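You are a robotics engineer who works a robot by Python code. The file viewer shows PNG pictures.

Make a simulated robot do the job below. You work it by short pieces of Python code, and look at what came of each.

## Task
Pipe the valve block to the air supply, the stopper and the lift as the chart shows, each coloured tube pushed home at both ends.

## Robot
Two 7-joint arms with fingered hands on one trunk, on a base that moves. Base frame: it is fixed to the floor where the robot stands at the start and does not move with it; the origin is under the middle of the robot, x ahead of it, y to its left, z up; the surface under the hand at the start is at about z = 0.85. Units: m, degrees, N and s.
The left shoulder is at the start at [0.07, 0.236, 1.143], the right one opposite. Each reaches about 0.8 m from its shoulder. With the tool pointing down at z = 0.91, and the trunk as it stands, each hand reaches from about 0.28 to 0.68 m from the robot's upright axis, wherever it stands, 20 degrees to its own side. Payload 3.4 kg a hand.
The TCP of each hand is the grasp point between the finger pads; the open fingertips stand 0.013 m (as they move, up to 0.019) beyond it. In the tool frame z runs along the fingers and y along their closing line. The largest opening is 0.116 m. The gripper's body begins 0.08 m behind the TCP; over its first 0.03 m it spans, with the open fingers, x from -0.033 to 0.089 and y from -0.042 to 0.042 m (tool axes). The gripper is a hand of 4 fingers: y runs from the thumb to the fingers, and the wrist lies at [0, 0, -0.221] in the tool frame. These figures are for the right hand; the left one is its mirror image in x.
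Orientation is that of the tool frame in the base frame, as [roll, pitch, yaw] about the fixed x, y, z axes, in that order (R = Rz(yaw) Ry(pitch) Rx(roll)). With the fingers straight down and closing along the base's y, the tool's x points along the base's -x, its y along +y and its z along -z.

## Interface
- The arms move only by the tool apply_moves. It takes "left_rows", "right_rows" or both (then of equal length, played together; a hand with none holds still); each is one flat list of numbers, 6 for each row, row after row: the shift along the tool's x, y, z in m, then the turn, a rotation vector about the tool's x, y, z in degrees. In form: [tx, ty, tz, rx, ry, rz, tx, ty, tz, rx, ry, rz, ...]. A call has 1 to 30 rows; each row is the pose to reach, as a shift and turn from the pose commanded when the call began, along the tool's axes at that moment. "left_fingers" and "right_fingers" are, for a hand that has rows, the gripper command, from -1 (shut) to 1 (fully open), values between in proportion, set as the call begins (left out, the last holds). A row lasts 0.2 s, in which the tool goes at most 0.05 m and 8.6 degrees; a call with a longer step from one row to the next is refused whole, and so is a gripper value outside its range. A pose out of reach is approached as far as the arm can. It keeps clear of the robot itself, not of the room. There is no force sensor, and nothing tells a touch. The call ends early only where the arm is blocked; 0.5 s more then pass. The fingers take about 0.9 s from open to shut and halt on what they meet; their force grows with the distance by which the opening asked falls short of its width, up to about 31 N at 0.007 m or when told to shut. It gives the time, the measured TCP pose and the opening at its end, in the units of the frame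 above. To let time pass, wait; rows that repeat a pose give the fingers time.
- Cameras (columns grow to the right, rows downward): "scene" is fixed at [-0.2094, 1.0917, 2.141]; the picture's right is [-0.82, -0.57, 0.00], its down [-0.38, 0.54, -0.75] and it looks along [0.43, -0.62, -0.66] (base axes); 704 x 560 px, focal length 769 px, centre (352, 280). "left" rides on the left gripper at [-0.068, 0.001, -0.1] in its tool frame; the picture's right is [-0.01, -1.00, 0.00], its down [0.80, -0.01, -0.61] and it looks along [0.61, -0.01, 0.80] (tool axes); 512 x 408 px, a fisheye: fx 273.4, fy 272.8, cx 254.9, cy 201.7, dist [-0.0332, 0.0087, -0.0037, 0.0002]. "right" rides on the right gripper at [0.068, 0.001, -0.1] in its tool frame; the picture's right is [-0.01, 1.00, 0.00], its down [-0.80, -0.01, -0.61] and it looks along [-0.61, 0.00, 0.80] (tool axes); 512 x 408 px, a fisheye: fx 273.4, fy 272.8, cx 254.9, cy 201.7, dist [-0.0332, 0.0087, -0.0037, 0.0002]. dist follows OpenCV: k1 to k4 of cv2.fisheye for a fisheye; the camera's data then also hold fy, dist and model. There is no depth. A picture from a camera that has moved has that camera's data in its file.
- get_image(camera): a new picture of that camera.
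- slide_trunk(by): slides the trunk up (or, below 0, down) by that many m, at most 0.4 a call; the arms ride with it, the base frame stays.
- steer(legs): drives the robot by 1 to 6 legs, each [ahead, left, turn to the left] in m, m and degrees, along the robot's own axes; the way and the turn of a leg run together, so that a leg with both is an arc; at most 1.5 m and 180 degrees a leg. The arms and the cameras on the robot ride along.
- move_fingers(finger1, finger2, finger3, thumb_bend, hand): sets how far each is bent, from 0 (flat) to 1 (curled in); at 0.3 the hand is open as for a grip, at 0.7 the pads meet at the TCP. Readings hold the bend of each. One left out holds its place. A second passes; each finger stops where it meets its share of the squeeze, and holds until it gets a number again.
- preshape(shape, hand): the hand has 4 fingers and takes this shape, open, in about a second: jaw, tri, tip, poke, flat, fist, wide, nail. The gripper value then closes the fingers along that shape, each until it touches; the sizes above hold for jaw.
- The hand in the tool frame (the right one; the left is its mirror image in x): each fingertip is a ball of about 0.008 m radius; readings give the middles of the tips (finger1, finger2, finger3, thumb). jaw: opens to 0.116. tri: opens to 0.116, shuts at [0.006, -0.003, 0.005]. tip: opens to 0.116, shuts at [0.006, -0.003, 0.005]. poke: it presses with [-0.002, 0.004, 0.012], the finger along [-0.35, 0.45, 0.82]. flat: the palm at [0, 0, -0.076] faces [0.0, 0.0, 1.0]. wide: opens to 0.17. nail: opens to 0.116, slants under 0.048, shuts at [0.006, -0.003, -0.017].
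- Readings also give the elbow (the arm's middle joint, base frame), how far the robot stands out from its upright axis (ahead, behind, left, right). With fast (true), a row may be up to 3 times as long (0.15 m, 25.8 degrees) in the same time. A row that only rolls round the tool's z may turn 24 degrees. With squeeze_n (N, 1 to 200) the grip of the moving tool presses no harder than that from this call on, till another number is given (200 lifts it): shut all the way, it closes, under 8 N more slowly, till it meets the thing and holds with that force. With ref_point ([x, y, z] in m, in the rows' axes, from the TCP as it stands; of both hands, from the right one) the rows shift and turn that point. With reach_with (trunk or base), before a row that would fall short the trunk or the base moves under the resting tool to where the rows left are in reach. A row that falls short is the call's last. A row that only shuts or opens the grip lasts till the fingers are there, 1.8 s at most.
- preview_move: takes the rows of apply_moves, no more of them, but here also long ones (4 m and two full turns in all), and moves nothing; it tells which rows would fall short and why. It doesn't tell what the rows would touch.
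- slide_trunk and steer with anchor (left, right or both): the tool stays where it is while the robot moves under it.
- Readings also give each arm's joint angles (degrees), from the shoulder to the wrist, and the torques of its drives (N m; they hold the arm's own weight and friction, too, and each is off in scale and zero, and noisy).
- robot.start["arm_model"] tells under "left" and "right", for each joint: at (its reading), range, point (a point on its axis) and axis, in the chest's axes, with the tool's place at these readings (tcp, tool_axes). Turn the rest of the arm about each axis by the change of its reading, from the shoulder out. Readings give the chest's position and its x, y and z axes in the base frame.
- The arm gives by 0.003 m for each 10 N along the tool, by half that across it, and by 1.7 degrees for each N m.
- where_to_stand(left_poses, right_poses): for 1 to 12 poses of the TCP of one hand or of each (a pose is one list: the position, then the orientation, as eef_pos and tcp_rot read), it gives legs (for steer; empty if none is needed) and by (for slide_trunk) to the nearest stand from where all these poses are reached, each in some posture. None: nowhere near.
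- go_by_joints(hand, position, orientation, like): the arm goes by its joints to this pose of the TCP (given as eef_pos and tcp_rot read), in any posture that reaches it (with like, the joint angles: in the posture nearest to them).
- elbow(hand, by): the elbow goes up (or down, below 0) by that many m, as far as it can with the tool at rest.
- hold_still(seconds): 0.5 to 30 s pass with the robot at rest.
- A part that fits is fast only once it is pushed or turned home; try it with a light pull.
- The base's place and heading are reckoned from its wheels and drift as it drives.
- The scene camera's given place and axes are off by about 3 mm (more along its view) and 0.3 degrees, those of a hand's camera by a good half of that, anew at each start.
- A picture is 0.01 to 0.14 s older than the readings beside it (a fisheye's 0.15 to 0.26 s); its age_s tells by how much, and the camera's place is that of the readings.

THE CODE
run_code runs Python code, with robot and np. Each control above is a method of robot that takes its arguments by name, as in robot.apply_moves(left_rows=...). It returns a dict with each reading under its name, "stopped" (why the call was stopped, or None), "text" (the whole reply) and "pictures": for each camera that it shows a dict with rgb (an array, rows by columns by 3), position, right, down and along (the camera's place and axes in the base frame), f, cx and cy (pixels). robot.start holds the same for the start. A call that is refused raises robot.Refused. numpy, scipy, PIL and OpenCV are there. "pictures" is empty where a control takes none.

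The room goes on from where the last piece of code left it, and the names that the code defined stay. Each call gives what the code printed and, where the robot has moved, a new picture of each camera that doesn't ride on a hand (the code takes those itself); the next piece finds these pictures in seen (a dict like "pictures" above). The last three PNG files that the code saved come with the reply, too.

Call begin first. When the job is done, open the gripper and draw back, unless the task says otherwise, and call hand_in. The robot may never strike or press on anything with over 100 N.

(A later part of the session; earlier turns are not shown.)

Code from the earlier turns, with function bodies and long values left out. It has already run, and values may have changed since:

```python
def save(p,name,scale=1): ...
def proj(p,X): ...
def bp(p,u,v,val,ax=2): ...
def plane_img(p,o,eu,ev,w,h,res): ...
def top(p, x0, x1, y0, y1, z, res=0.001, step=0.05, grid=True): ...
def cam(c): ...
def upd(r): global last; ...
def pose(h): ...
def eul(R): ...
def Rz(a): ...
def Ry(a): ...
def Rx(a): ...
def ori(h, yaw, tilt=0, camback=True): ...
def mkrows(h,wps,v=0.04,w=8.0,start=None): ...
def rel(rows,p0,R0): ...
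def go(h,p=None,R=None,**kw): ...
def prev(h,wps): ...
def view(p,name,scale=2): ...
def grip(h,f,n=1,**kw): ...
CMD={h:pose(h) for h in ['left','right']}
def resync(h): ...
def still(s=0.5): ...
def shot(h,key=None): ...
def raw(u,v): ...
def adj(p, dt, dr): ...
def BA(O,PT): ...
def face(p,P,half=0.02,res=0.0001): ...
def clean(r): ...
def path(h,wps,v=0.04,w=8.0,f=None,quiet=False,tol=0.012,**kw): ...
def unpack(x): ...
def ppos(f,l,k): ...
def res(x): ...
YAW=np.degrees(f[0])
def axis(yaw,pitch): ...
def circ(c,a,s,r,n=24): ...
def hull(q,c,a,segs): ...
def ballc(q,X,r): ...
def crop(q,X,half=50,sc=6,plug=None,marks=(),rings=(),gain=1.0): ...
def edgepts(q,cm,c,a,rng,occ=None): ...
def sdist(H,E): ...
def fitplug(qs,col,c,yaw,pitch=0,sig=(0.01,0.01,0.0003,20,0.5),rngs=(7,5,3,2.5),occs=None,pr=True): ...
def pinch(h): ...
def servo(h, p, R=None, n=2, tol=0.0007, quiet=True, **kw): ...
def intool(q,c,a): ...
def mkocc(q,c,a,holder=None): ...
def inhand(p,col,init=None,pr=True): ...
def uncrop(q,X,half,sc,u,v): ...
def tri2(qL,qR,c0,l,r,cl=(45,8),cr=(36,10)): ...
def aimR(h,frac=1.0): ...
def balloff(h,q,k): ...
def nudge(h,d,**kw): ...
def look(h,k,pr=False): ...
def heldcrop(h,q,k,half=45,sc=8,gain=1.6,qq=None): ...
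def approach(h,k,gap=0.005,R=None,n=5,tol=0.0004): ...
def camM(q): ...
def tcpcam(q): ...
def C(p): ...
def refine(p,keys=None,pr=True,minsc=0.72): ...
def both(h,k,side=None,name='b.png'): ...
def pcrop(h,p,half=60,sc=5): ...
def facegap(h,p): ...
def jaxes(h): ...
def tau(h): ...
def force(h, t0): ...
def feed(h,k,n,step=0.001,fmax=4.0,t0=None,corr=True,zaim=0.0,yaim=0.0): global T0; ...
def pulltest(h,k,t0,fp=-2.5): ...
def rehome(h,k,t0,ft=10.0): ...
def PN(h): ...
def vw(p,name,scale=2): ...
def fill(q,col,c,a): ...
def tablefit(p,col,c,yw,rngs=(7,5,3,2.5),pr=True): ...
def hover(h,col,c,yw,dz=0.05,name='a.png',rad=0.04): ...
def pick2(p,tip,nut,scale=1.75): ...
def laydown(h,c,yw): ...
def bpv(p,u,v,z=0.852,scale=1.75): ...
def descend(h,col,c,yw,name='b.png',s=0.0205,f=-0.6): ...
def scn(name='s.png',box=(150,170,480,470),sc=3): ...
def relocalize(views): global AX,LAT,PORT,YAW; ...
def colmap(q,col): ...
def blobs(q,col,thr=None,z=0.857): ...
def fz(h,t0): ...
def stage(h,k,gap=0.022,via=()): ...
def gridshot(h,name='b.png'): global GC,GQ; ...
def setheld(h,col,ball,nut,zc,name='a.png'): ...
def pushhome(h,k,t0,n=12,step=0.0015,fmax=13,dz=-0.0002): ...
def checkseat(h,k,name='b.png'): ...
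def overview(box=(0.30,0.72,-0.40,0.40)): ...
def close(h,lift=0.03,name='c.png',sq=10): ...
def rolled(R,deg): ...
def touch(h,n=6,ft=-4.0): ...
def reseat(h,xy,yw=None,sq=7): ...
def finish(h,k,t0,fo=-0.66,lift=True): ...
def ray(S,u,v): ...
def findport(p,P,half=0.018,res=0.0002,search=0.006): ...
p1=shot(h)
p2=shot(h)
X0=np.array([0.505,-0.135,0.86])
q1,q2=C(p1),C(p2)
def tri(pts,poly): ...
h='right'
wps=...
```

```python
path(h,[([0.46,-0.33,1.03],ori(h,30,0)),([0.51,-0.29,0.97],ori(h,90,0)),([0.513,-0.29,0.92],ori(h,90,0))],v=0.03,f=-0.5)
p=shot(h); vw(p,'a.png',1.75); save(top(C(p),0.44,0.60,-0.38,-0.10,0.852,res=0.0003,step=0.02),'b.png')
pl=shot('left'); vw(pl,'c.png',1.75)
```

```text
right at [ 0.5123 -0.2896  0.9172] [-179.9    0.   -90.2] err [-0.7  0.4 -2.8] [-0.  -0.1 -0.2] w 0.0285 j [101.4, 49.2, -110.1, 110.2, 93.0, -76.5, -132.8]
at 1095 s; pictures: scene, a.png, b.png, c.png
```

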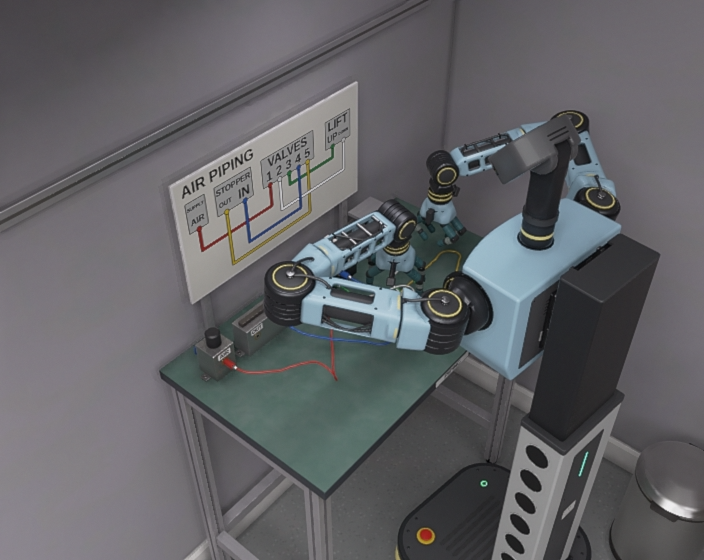

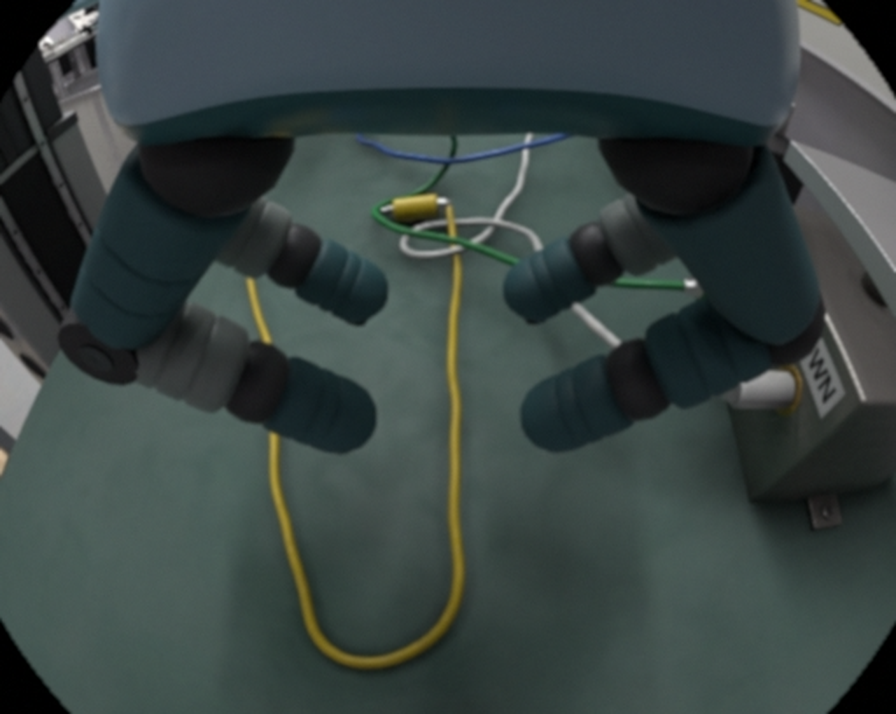

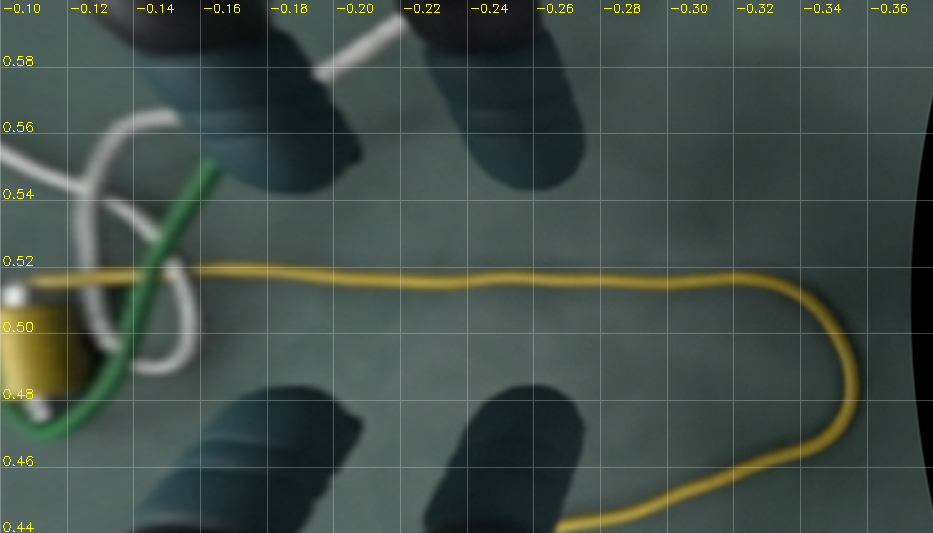

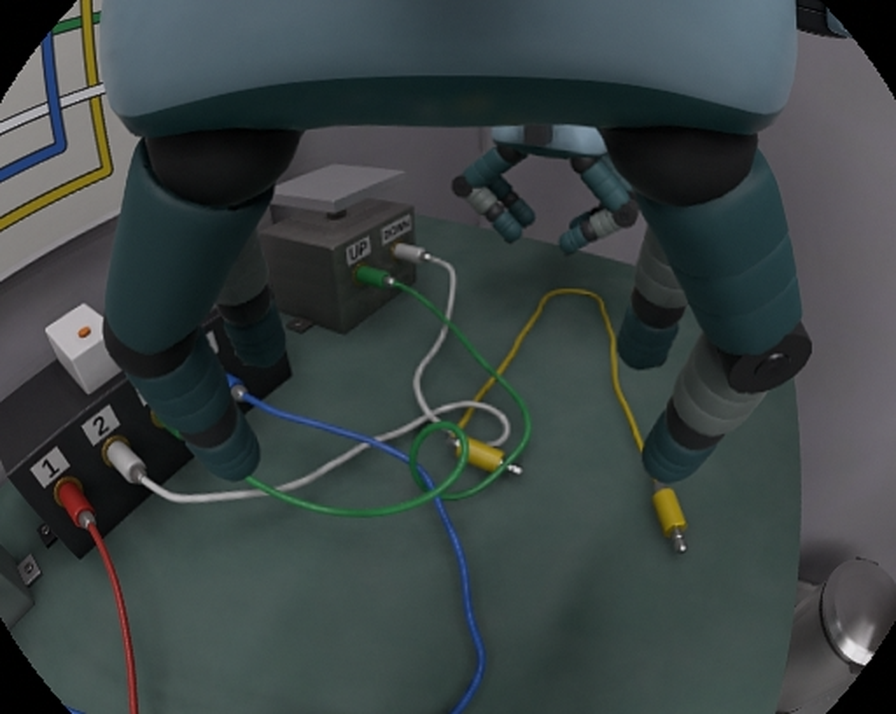

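```python
servo(h,np.array([0.516,-0.298,0.856]),ori(h,90,0),f=-0.74,v=0.015)
go(h,CMD[h][0]-[0,0,0.0125],None,v=0.004,quiet=True)
touch(h,n=8,ft=-4.0)
p=shot(h); vw(p,'a.png',1.75)
grip(h,-1,squeeze_n=12); still(1.0)
go(h,CMD[h][0]+[0,0,0.02],None,v=0.005,quiet=True)
p=shot(h); vw(p,'b.png',1.75); print(p['tips'].ravel()); pl=shot('left'); save(crop(C(pl),pose(h)[0],60,7,gain=1.3),'c.png')
```

```text
right servo err [-0.3 -1.4 -0.5] cmd-p [-0.5  1.1  0.3]
  z 0.8437 cmd 0.8428 F [-0.   0.  -0.3]
  z 0.8420 cmd 0.8418 F [-0.1 -0.2 -0.6]
  z 0.8416 cmd 0.8408 F [ 0.6  1.2 -3.7]
  z 0.8421 cmd 0.8398 F [ 1.   1.9 -6.3]
[ 0.0186  0.0056 -0.0182 -0.0185  0.0057 -0.0187 -0.0182 -0.0064 -0.0176  0.0192 -0.0068 -0.0174]
at 1108 s; pictures: scene, a.png, b.png, c.png
```

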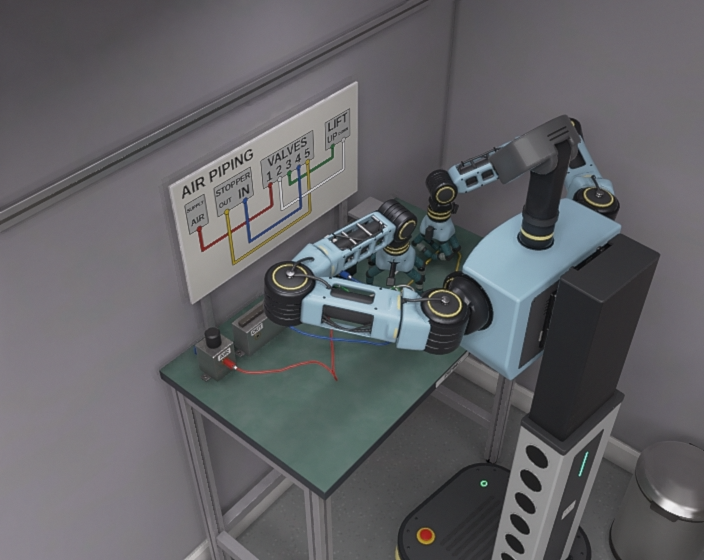

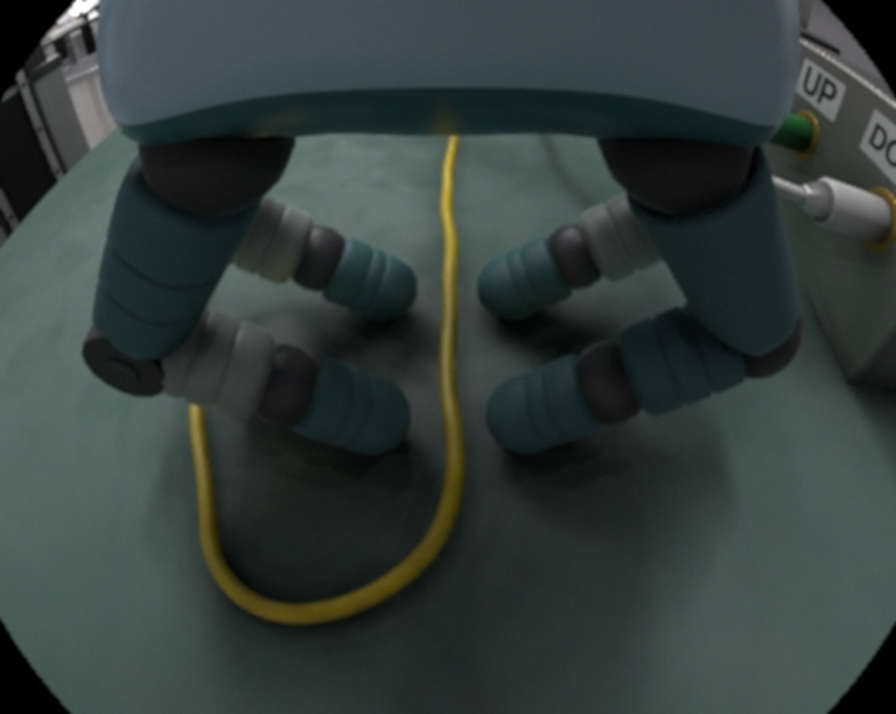

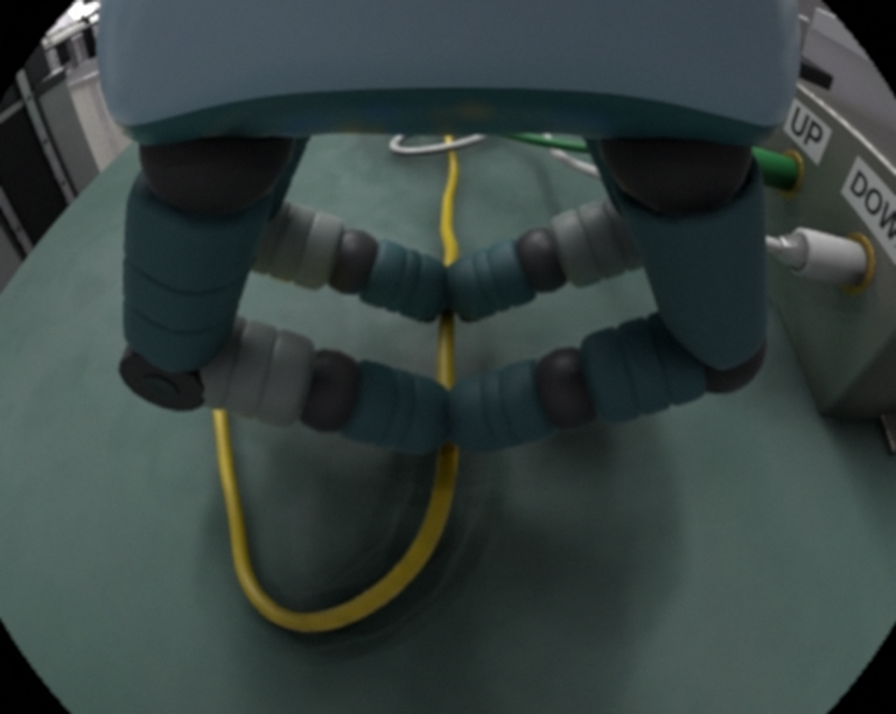

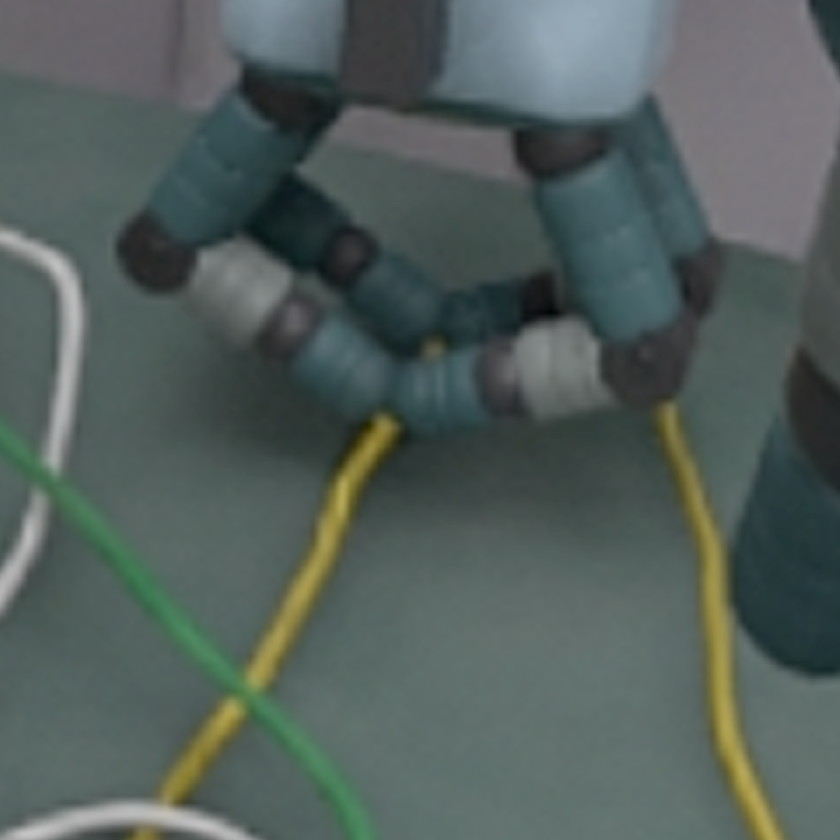

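```python
def watch(half=70,sc=5,X=(0.51,-0.16,0.86)):
    pl=shot('left'); return crop(C(pl),np.array(X),half,sc,gain=1.3)
still(0.5); tp=tau(h); ims=[]
for i in range(2):
    go(h,CMD[h][0]+[0,-0.02,0.012],None,v=0.005,quiet=True); ims.append(watch()); print(pose(h)[0],fz(h,tp).round(1))
save(np.hstack(ims),'b.png'); p=shot(h); vw(p,'a.png',1.75)
```

```text
[ 0.5148 -0.318   0.8723] [ 0.1 -0.4 -0.5]
[ 0.5149 -0.3377  0.8837] [ 0.1 -0.2 -0.8]
at 1113 s; pictures: scene, b.png, a.png
```

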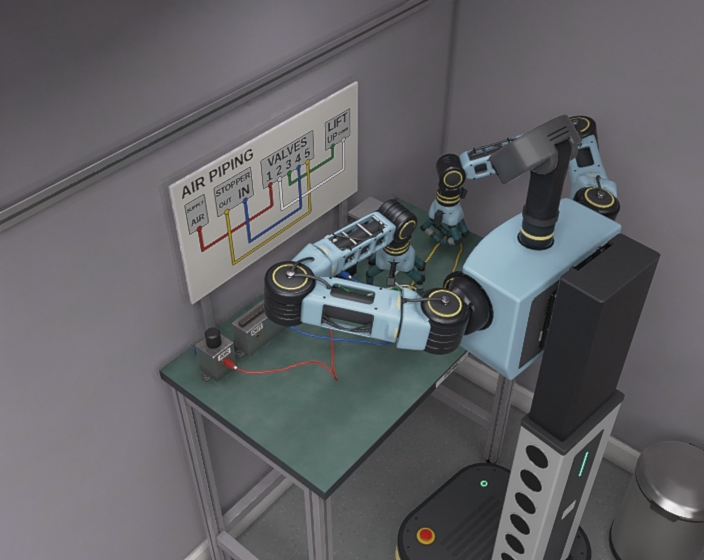

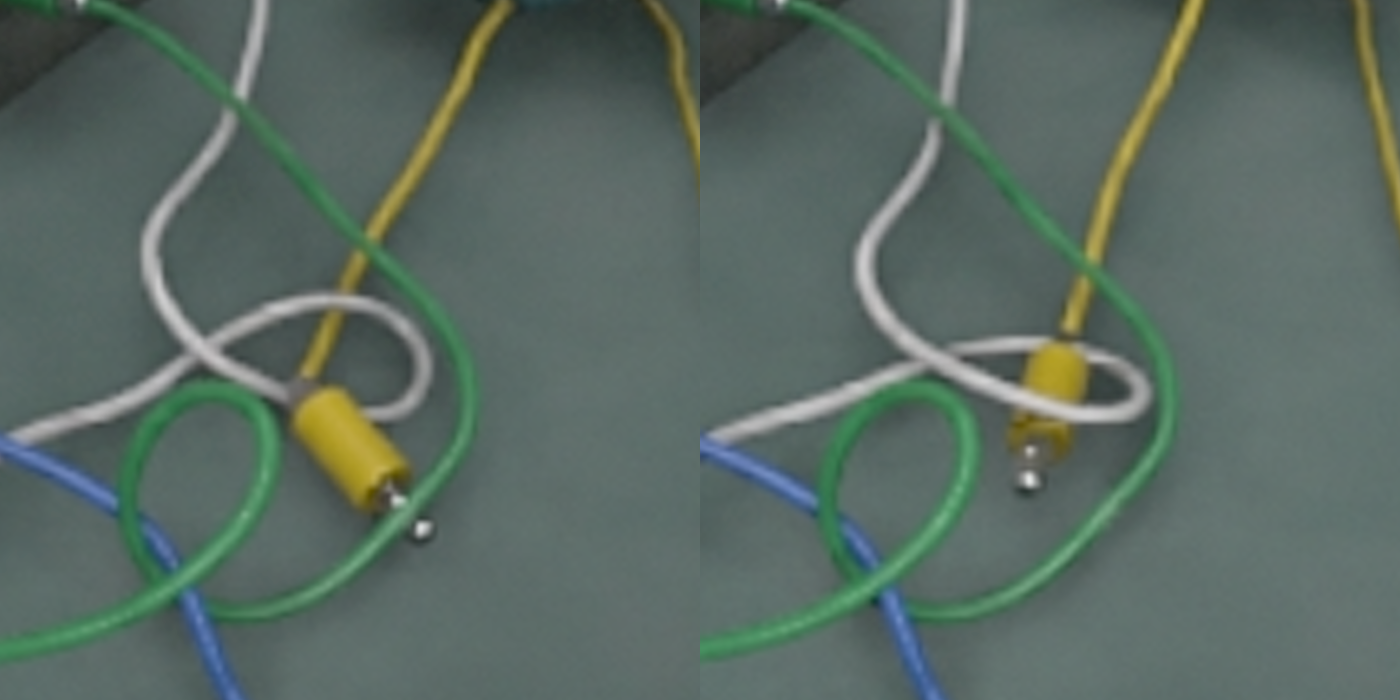

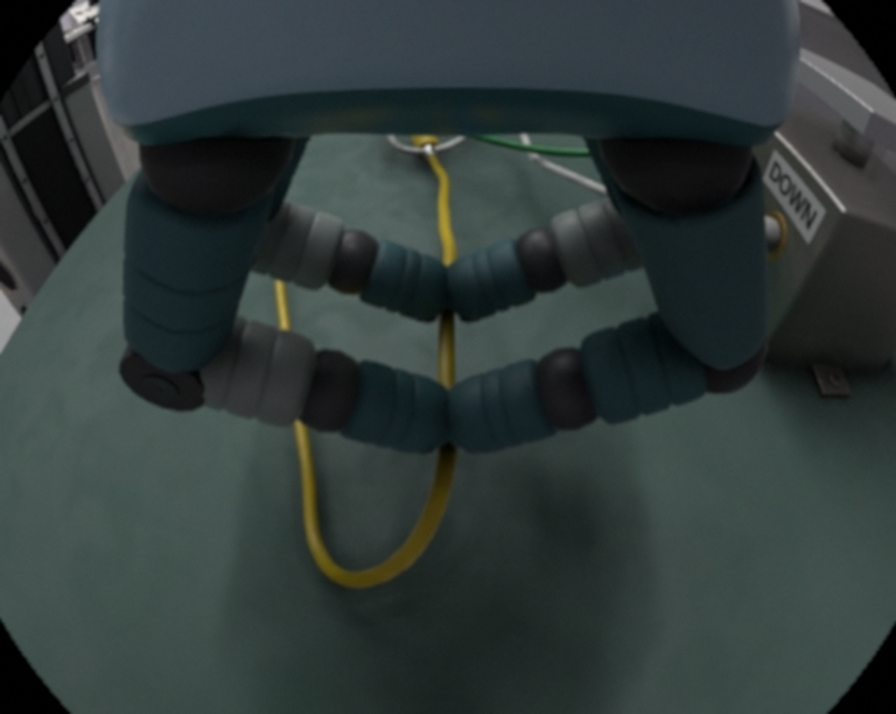

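```python
ims=[]
for d in ([-0.008,-0.035,0.012],[-0.008,-0.035,0.012]):
    go(h,CMD[h][0]+d,None,v=0.006,quiet=True); ims.append(watch(X=(0.50,-0.2,0.86))); print(pose(h)[0],fz(h,tp).round(1))
save(np.hstack(ims),'b.png'); p=shot(h); vw(p,'a.png',1.75)
```

```text
[ 0.5065 -0.3723  0.8944] [ 0.1 -0.  -0.8]
[ 0.4996 -0.4081  0.9066] [ 0.1  0.  -1.8]
at 1119 s; pictures: scene, b.png, a.png
```

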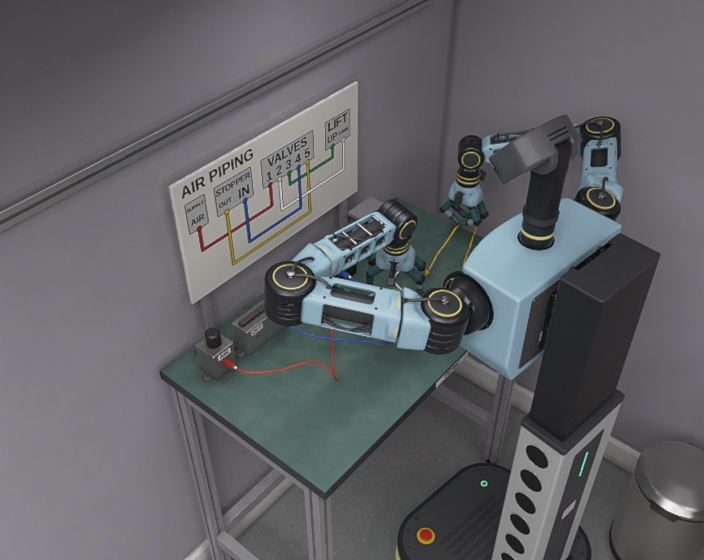

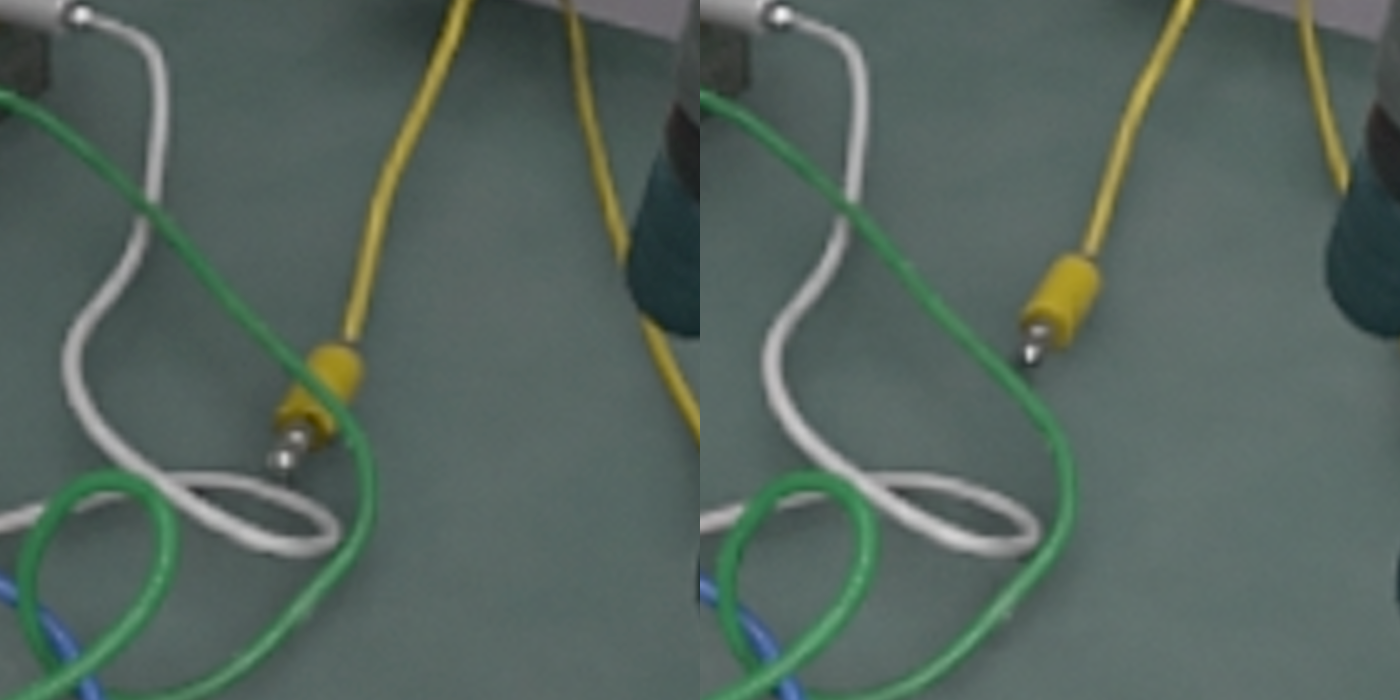

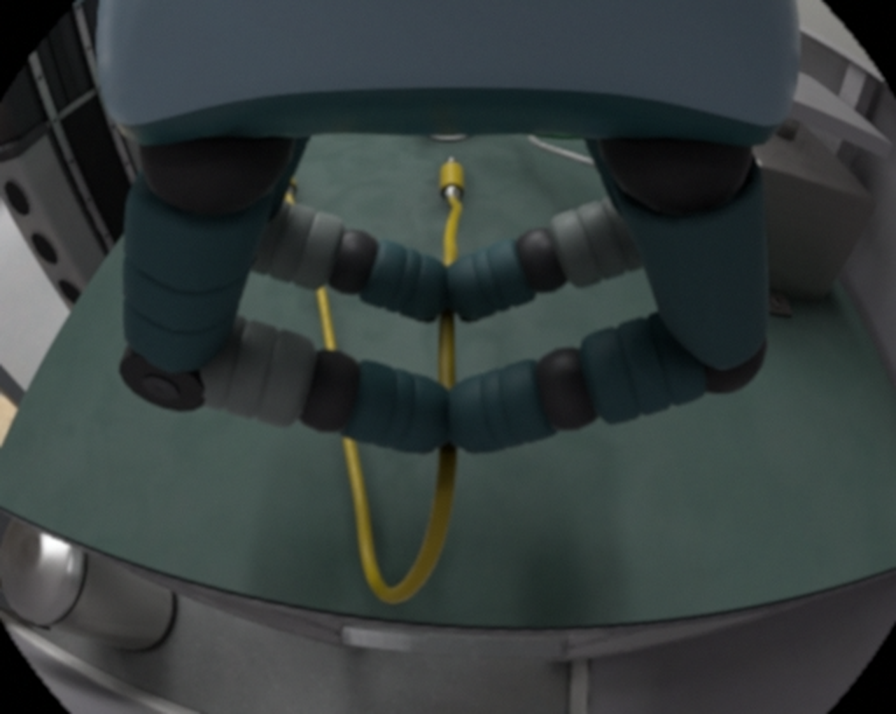

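```python
path(h,[([0.485,-0.41,0.89],ori(h,85,0)),([0.485,-0.41,0.848],ori(h,85,0))],v=0.008,quiet=True)
grip(h,-0.6); still(0.8)
path(h,[([0.485,-0.41,0.90],ori(h,85,0))],v=0.012,quiet=True); p=shot(h); vw(p,'c.png',1.2)
path(h,[([0.46,-0.31,1.0],ori(h,85,0))],v=0.03,quiet=True,f=0.7)
p=shot(h); vw(p,'a.png',1.75); print(blobs(C(p),'yellow'))
pl=shot('left'); vw(pl,'b.png',1.75); print(blobs(C(pl),'yellow'))
```

```text
[(array([ 0.4436, -0.3798,  0.857 ]), np.float64(84.80143833937751), 15), (array([ 0.5313, -0.2201,  0.857 ]), np.float64(88.44920827471583), 104), (array([ 0.4134, -0.2083,  0.857 ]), np.float64(114.89394757918554), 93)]
[(array([ 0.418 , -0.2126,  0.857 ]), np.float64(112.23131568710735), 67), (array([ 0.5334, -0.2273,  0.857 ]), np.float64(92.01073738530111), 38), (array([-0.4919,  0.4599,  0.857 ]), np.float64(156.80131551365574), 14)]
at 1128 s; pictures: scene, c.png, a.png, b.png
```

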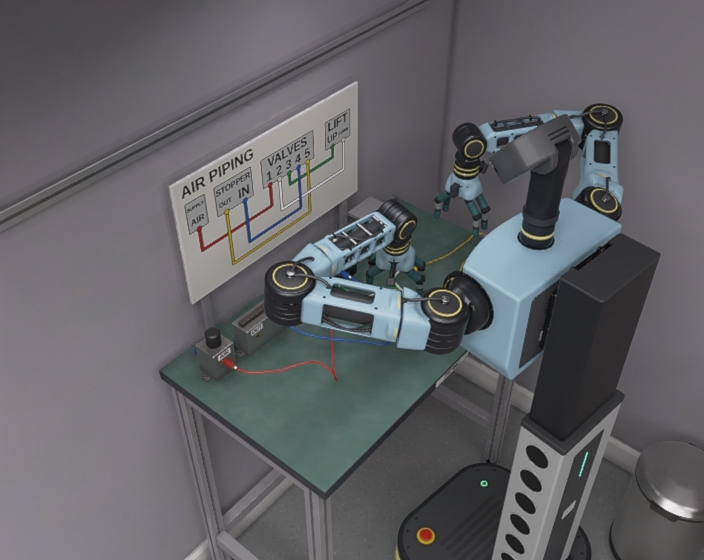

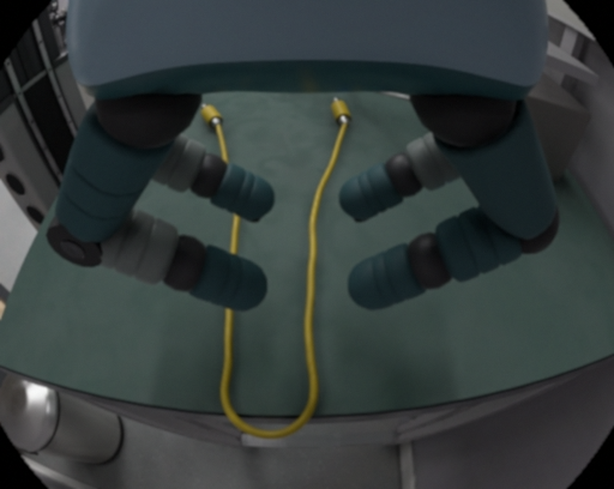

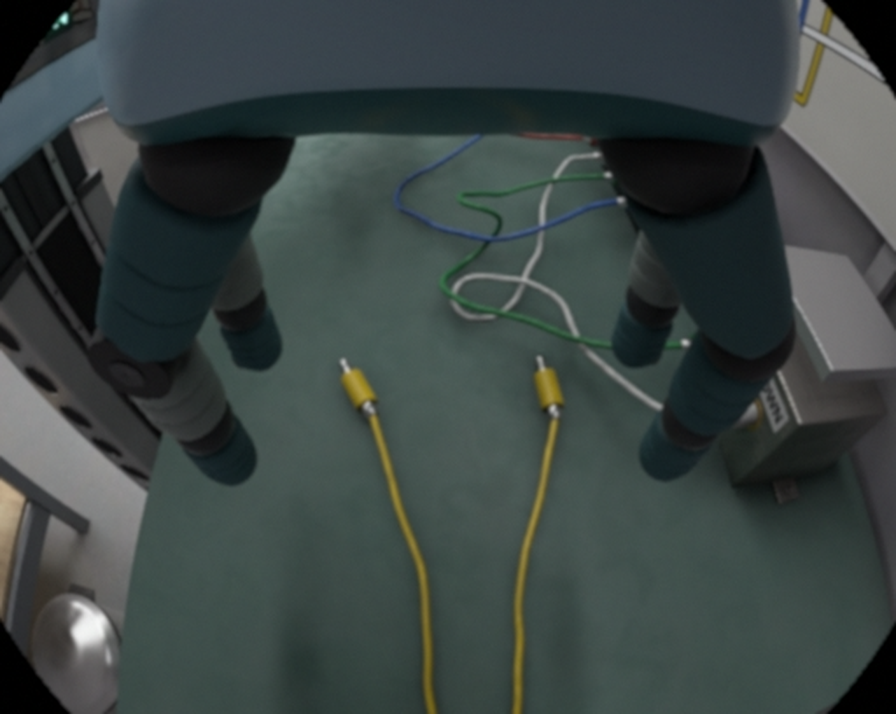

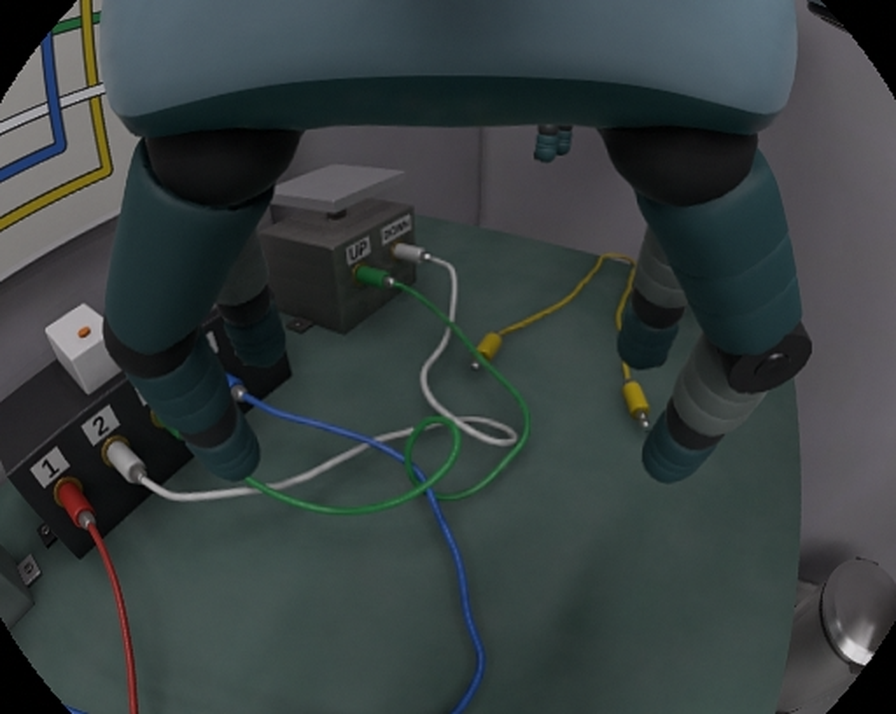

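```python
go('left',[0.45,0.08,1.03],ori('left',-55,15),v=0.04,quiet=True)
grip(h,-0.35)
c,yw=hover(h,'yellow',(0.5313,-0.2201),89,dz=0.065); print(c,yw)
p=shot(h); save(top(C(p),0.42,0.66,-0.36,-0.12,0.855,res=0.0003,step=0.02),'b.png')
```

```text
TEXT: ['left hand out of reach, approached as far as the arm can: row 2 (row 2: joint 4 at its end (1 is at the shoulder); short by 0.011 m and 1.0 degrees)']
OFF AIM 0.053836604647767336 4.07999572747657
fit [ 0.5326 -0.2222  0.857 ] [90.6 -0.1] n [73] bias [0.34] med 0.16px
[ 0.5326 -0.2222  0.857 ] 90.55303066373145
at 1135 s; pictures: scene, a.png, b.png
```

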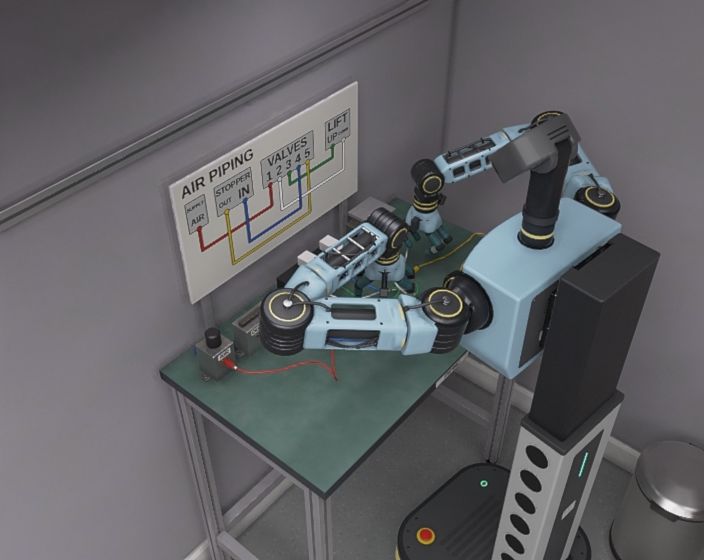

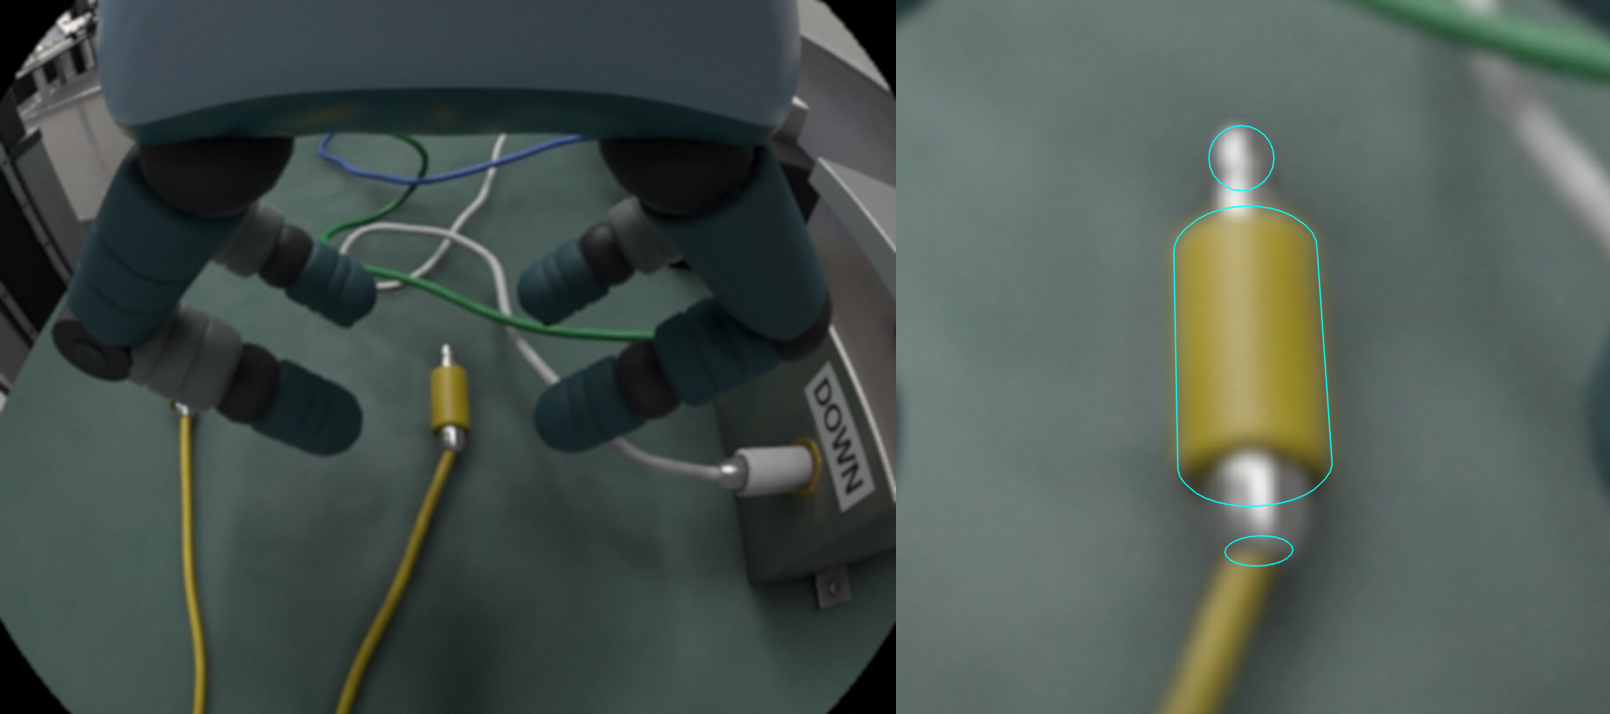

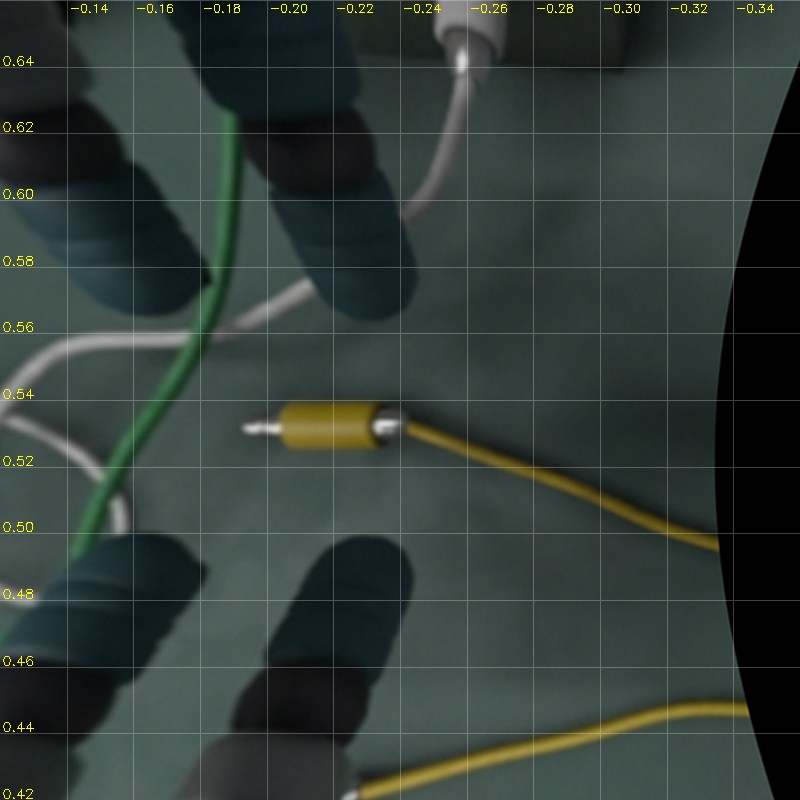

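```python
path('left',[([0.53,0.08,1.03],ori('left',-40,5)),([0.54,0.26,1.05],ori('left',-10,0))],v=0.04)
R=ori(h,69,0)
go(h,[0.512,-0.294,0.92],R,v=0.02,f=-0.7,quiet=True)
servo(h,np.array([0.512,-0.294,0.856]),R,v=0.015)
go(h,CMD[h][0]-[0,0,0.0125],None,v=0.004,quiet=True)
touch(h,n=8,ft=-3.5)
p=shot(h); vw(p,'a.png',1.4)
grip(h,-1,squeeze_n=12); still(1.0)
go(h,CMD[h][0]+[0,0,0.015],None,v=0.005,quiet=True)
go(h,[0.478,-0.322,0.856],ori(h,72,0),v=0.008,quiet=True)
p=shot(h); vw(p,'b.png',1.4)
```

```text
left at [0.538  0.262  1.0508] [-179.8    0.4  -10.1] err [-2.   2.   0.8] [ 0.3  0.4 -0.1] w 0.0994 j [102.3, 88.8, -84.3, 124.1, 100.4, -105.2, -51.3]
right servo err [-0.2  1.4 -0.8] cmd-p [ 0.9  0.6 -0.2]
  z 0.8404 cmd 0.8423 F [-0.1  0.3 -2.3]
  z 0.8402 cmd 0.8413 F [-0.2  0.1 -3.6]
at 1153 s; pictures: scene, a.png, b.png
```

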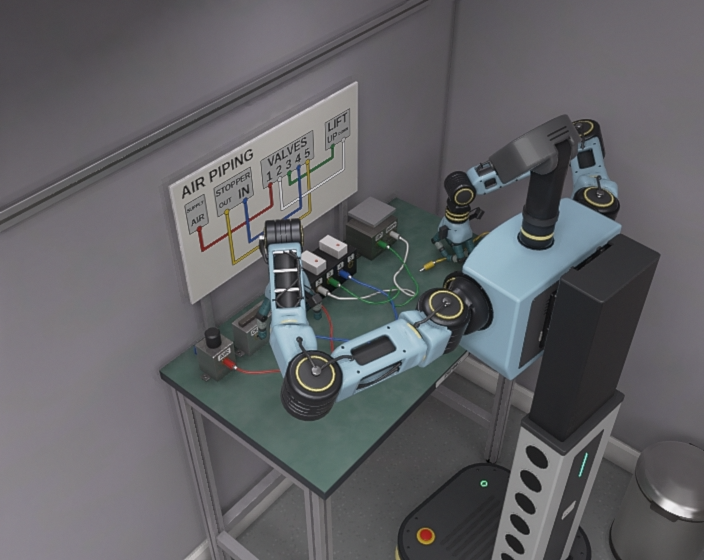

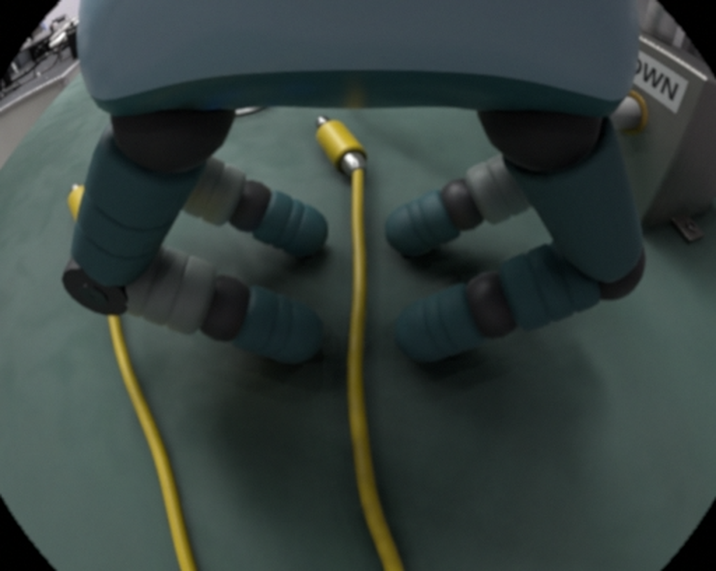

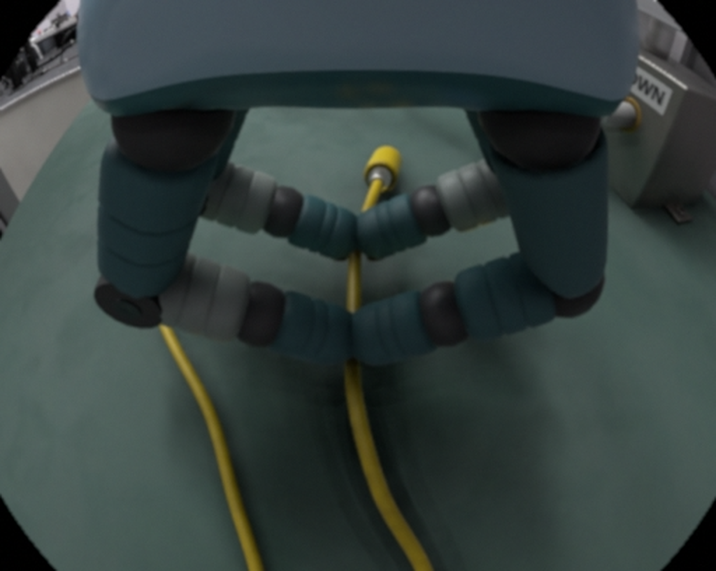

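```python
go(h,[0.478,-0.322,0.846],None,v=0.005,quiet=True); grip(h,-0.65); still(1.0)
go(h,[0.478,-0.322,0.90],None,v=0.012,quiet=True)
go(h,[0.485,-0.30,0.94],None,v=0.02,f=-0.35,quiet=True)
p=shot(h); bl=blobs(C(p),'yellow'); print(bl); vw(p,'b.png',1.75)
```

```text
[(array([ 0.4724, -0.3696,  0.857 ]), np.float64(87.9961051368348), 53), (array([ 0.4238, -0.3656,  0.857 ]), np.float64(90.34351012061637), 21), (array([ 0.4748, -0.3375,  0.857 ]), np.float64(81.98262930954013), 27), (array([ 0.3813, -0.2284,  0.857 ]), np.float64(127.14032034199512), 124), (array([ 0.493 , -0.2405,  0.857 ]), np.float64(58.77929211146021), 251)]
at 1160 s; pictures: scene, b.png
```

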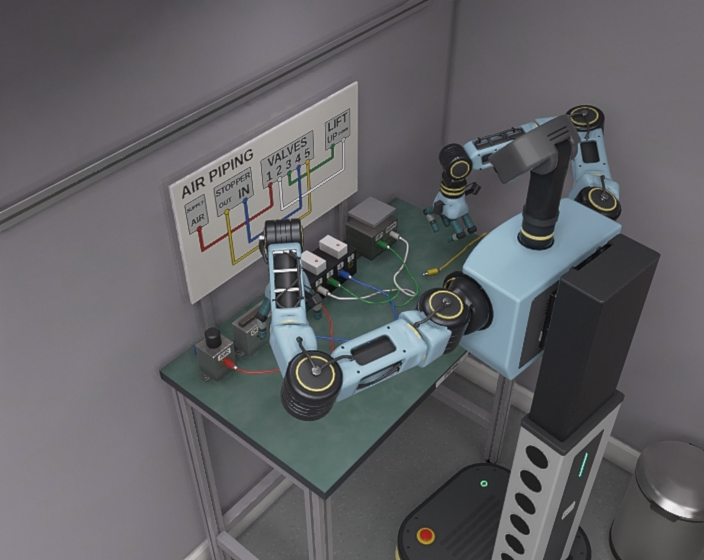

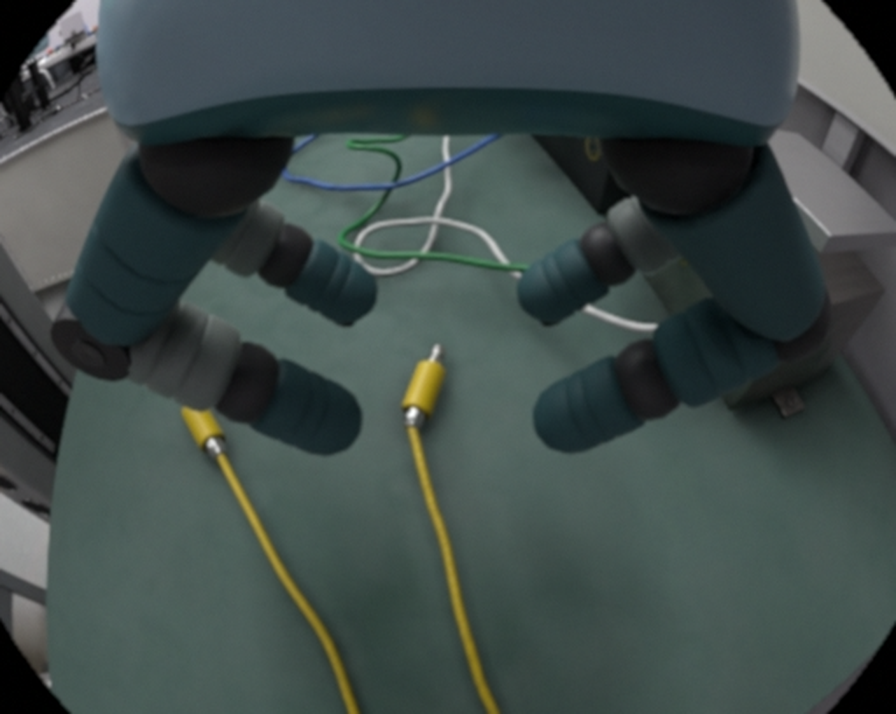

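```python
c,yw=hover(h,'yellow',(0.493,-0.2405),57); print(c,yw)
c,yw=descend(h,'yellow',c,yw,s=0.0205,f=-0.56); touch(h)
p=shot(h); save(pcrop(h,p,80,5),'c.png')
```

```text
fit [ 0.4929 -0.2422  0.8569] [56.8 -0.4] n [77] bias [0.68] med 0.24px
[ 0.4929 -0.2422  0.8569] 56.84208702858877
right servo err [-0.7 -0.1  0.3] cmd-p [-1.4  1.   0.6]
fit [ 0.4946 -0.2434  0.857 ] [57.6 -0.1] n [93] bias [0.39] med 0.16px
 in tool [-20.4   0.5 -12.8] yaw -0.2 z 0.8440 cmd 0.8445
 in tool [-20.3  -0.2 -13.7] yaw -0.0 z 0.8435 cmd 0.8435
  z 0.8421 cmd 0.8425 F [ 0.2  0.1 -0.5]
  z 0.8424 cmd 0.8415 F [ 0.2  0.2 -2.5]
  z 0.8426 cmd 0.8405 F [ 0.3  0.6 -4.4]
at 1173 s; pictures: scene, a.png, b.png, c.png
```

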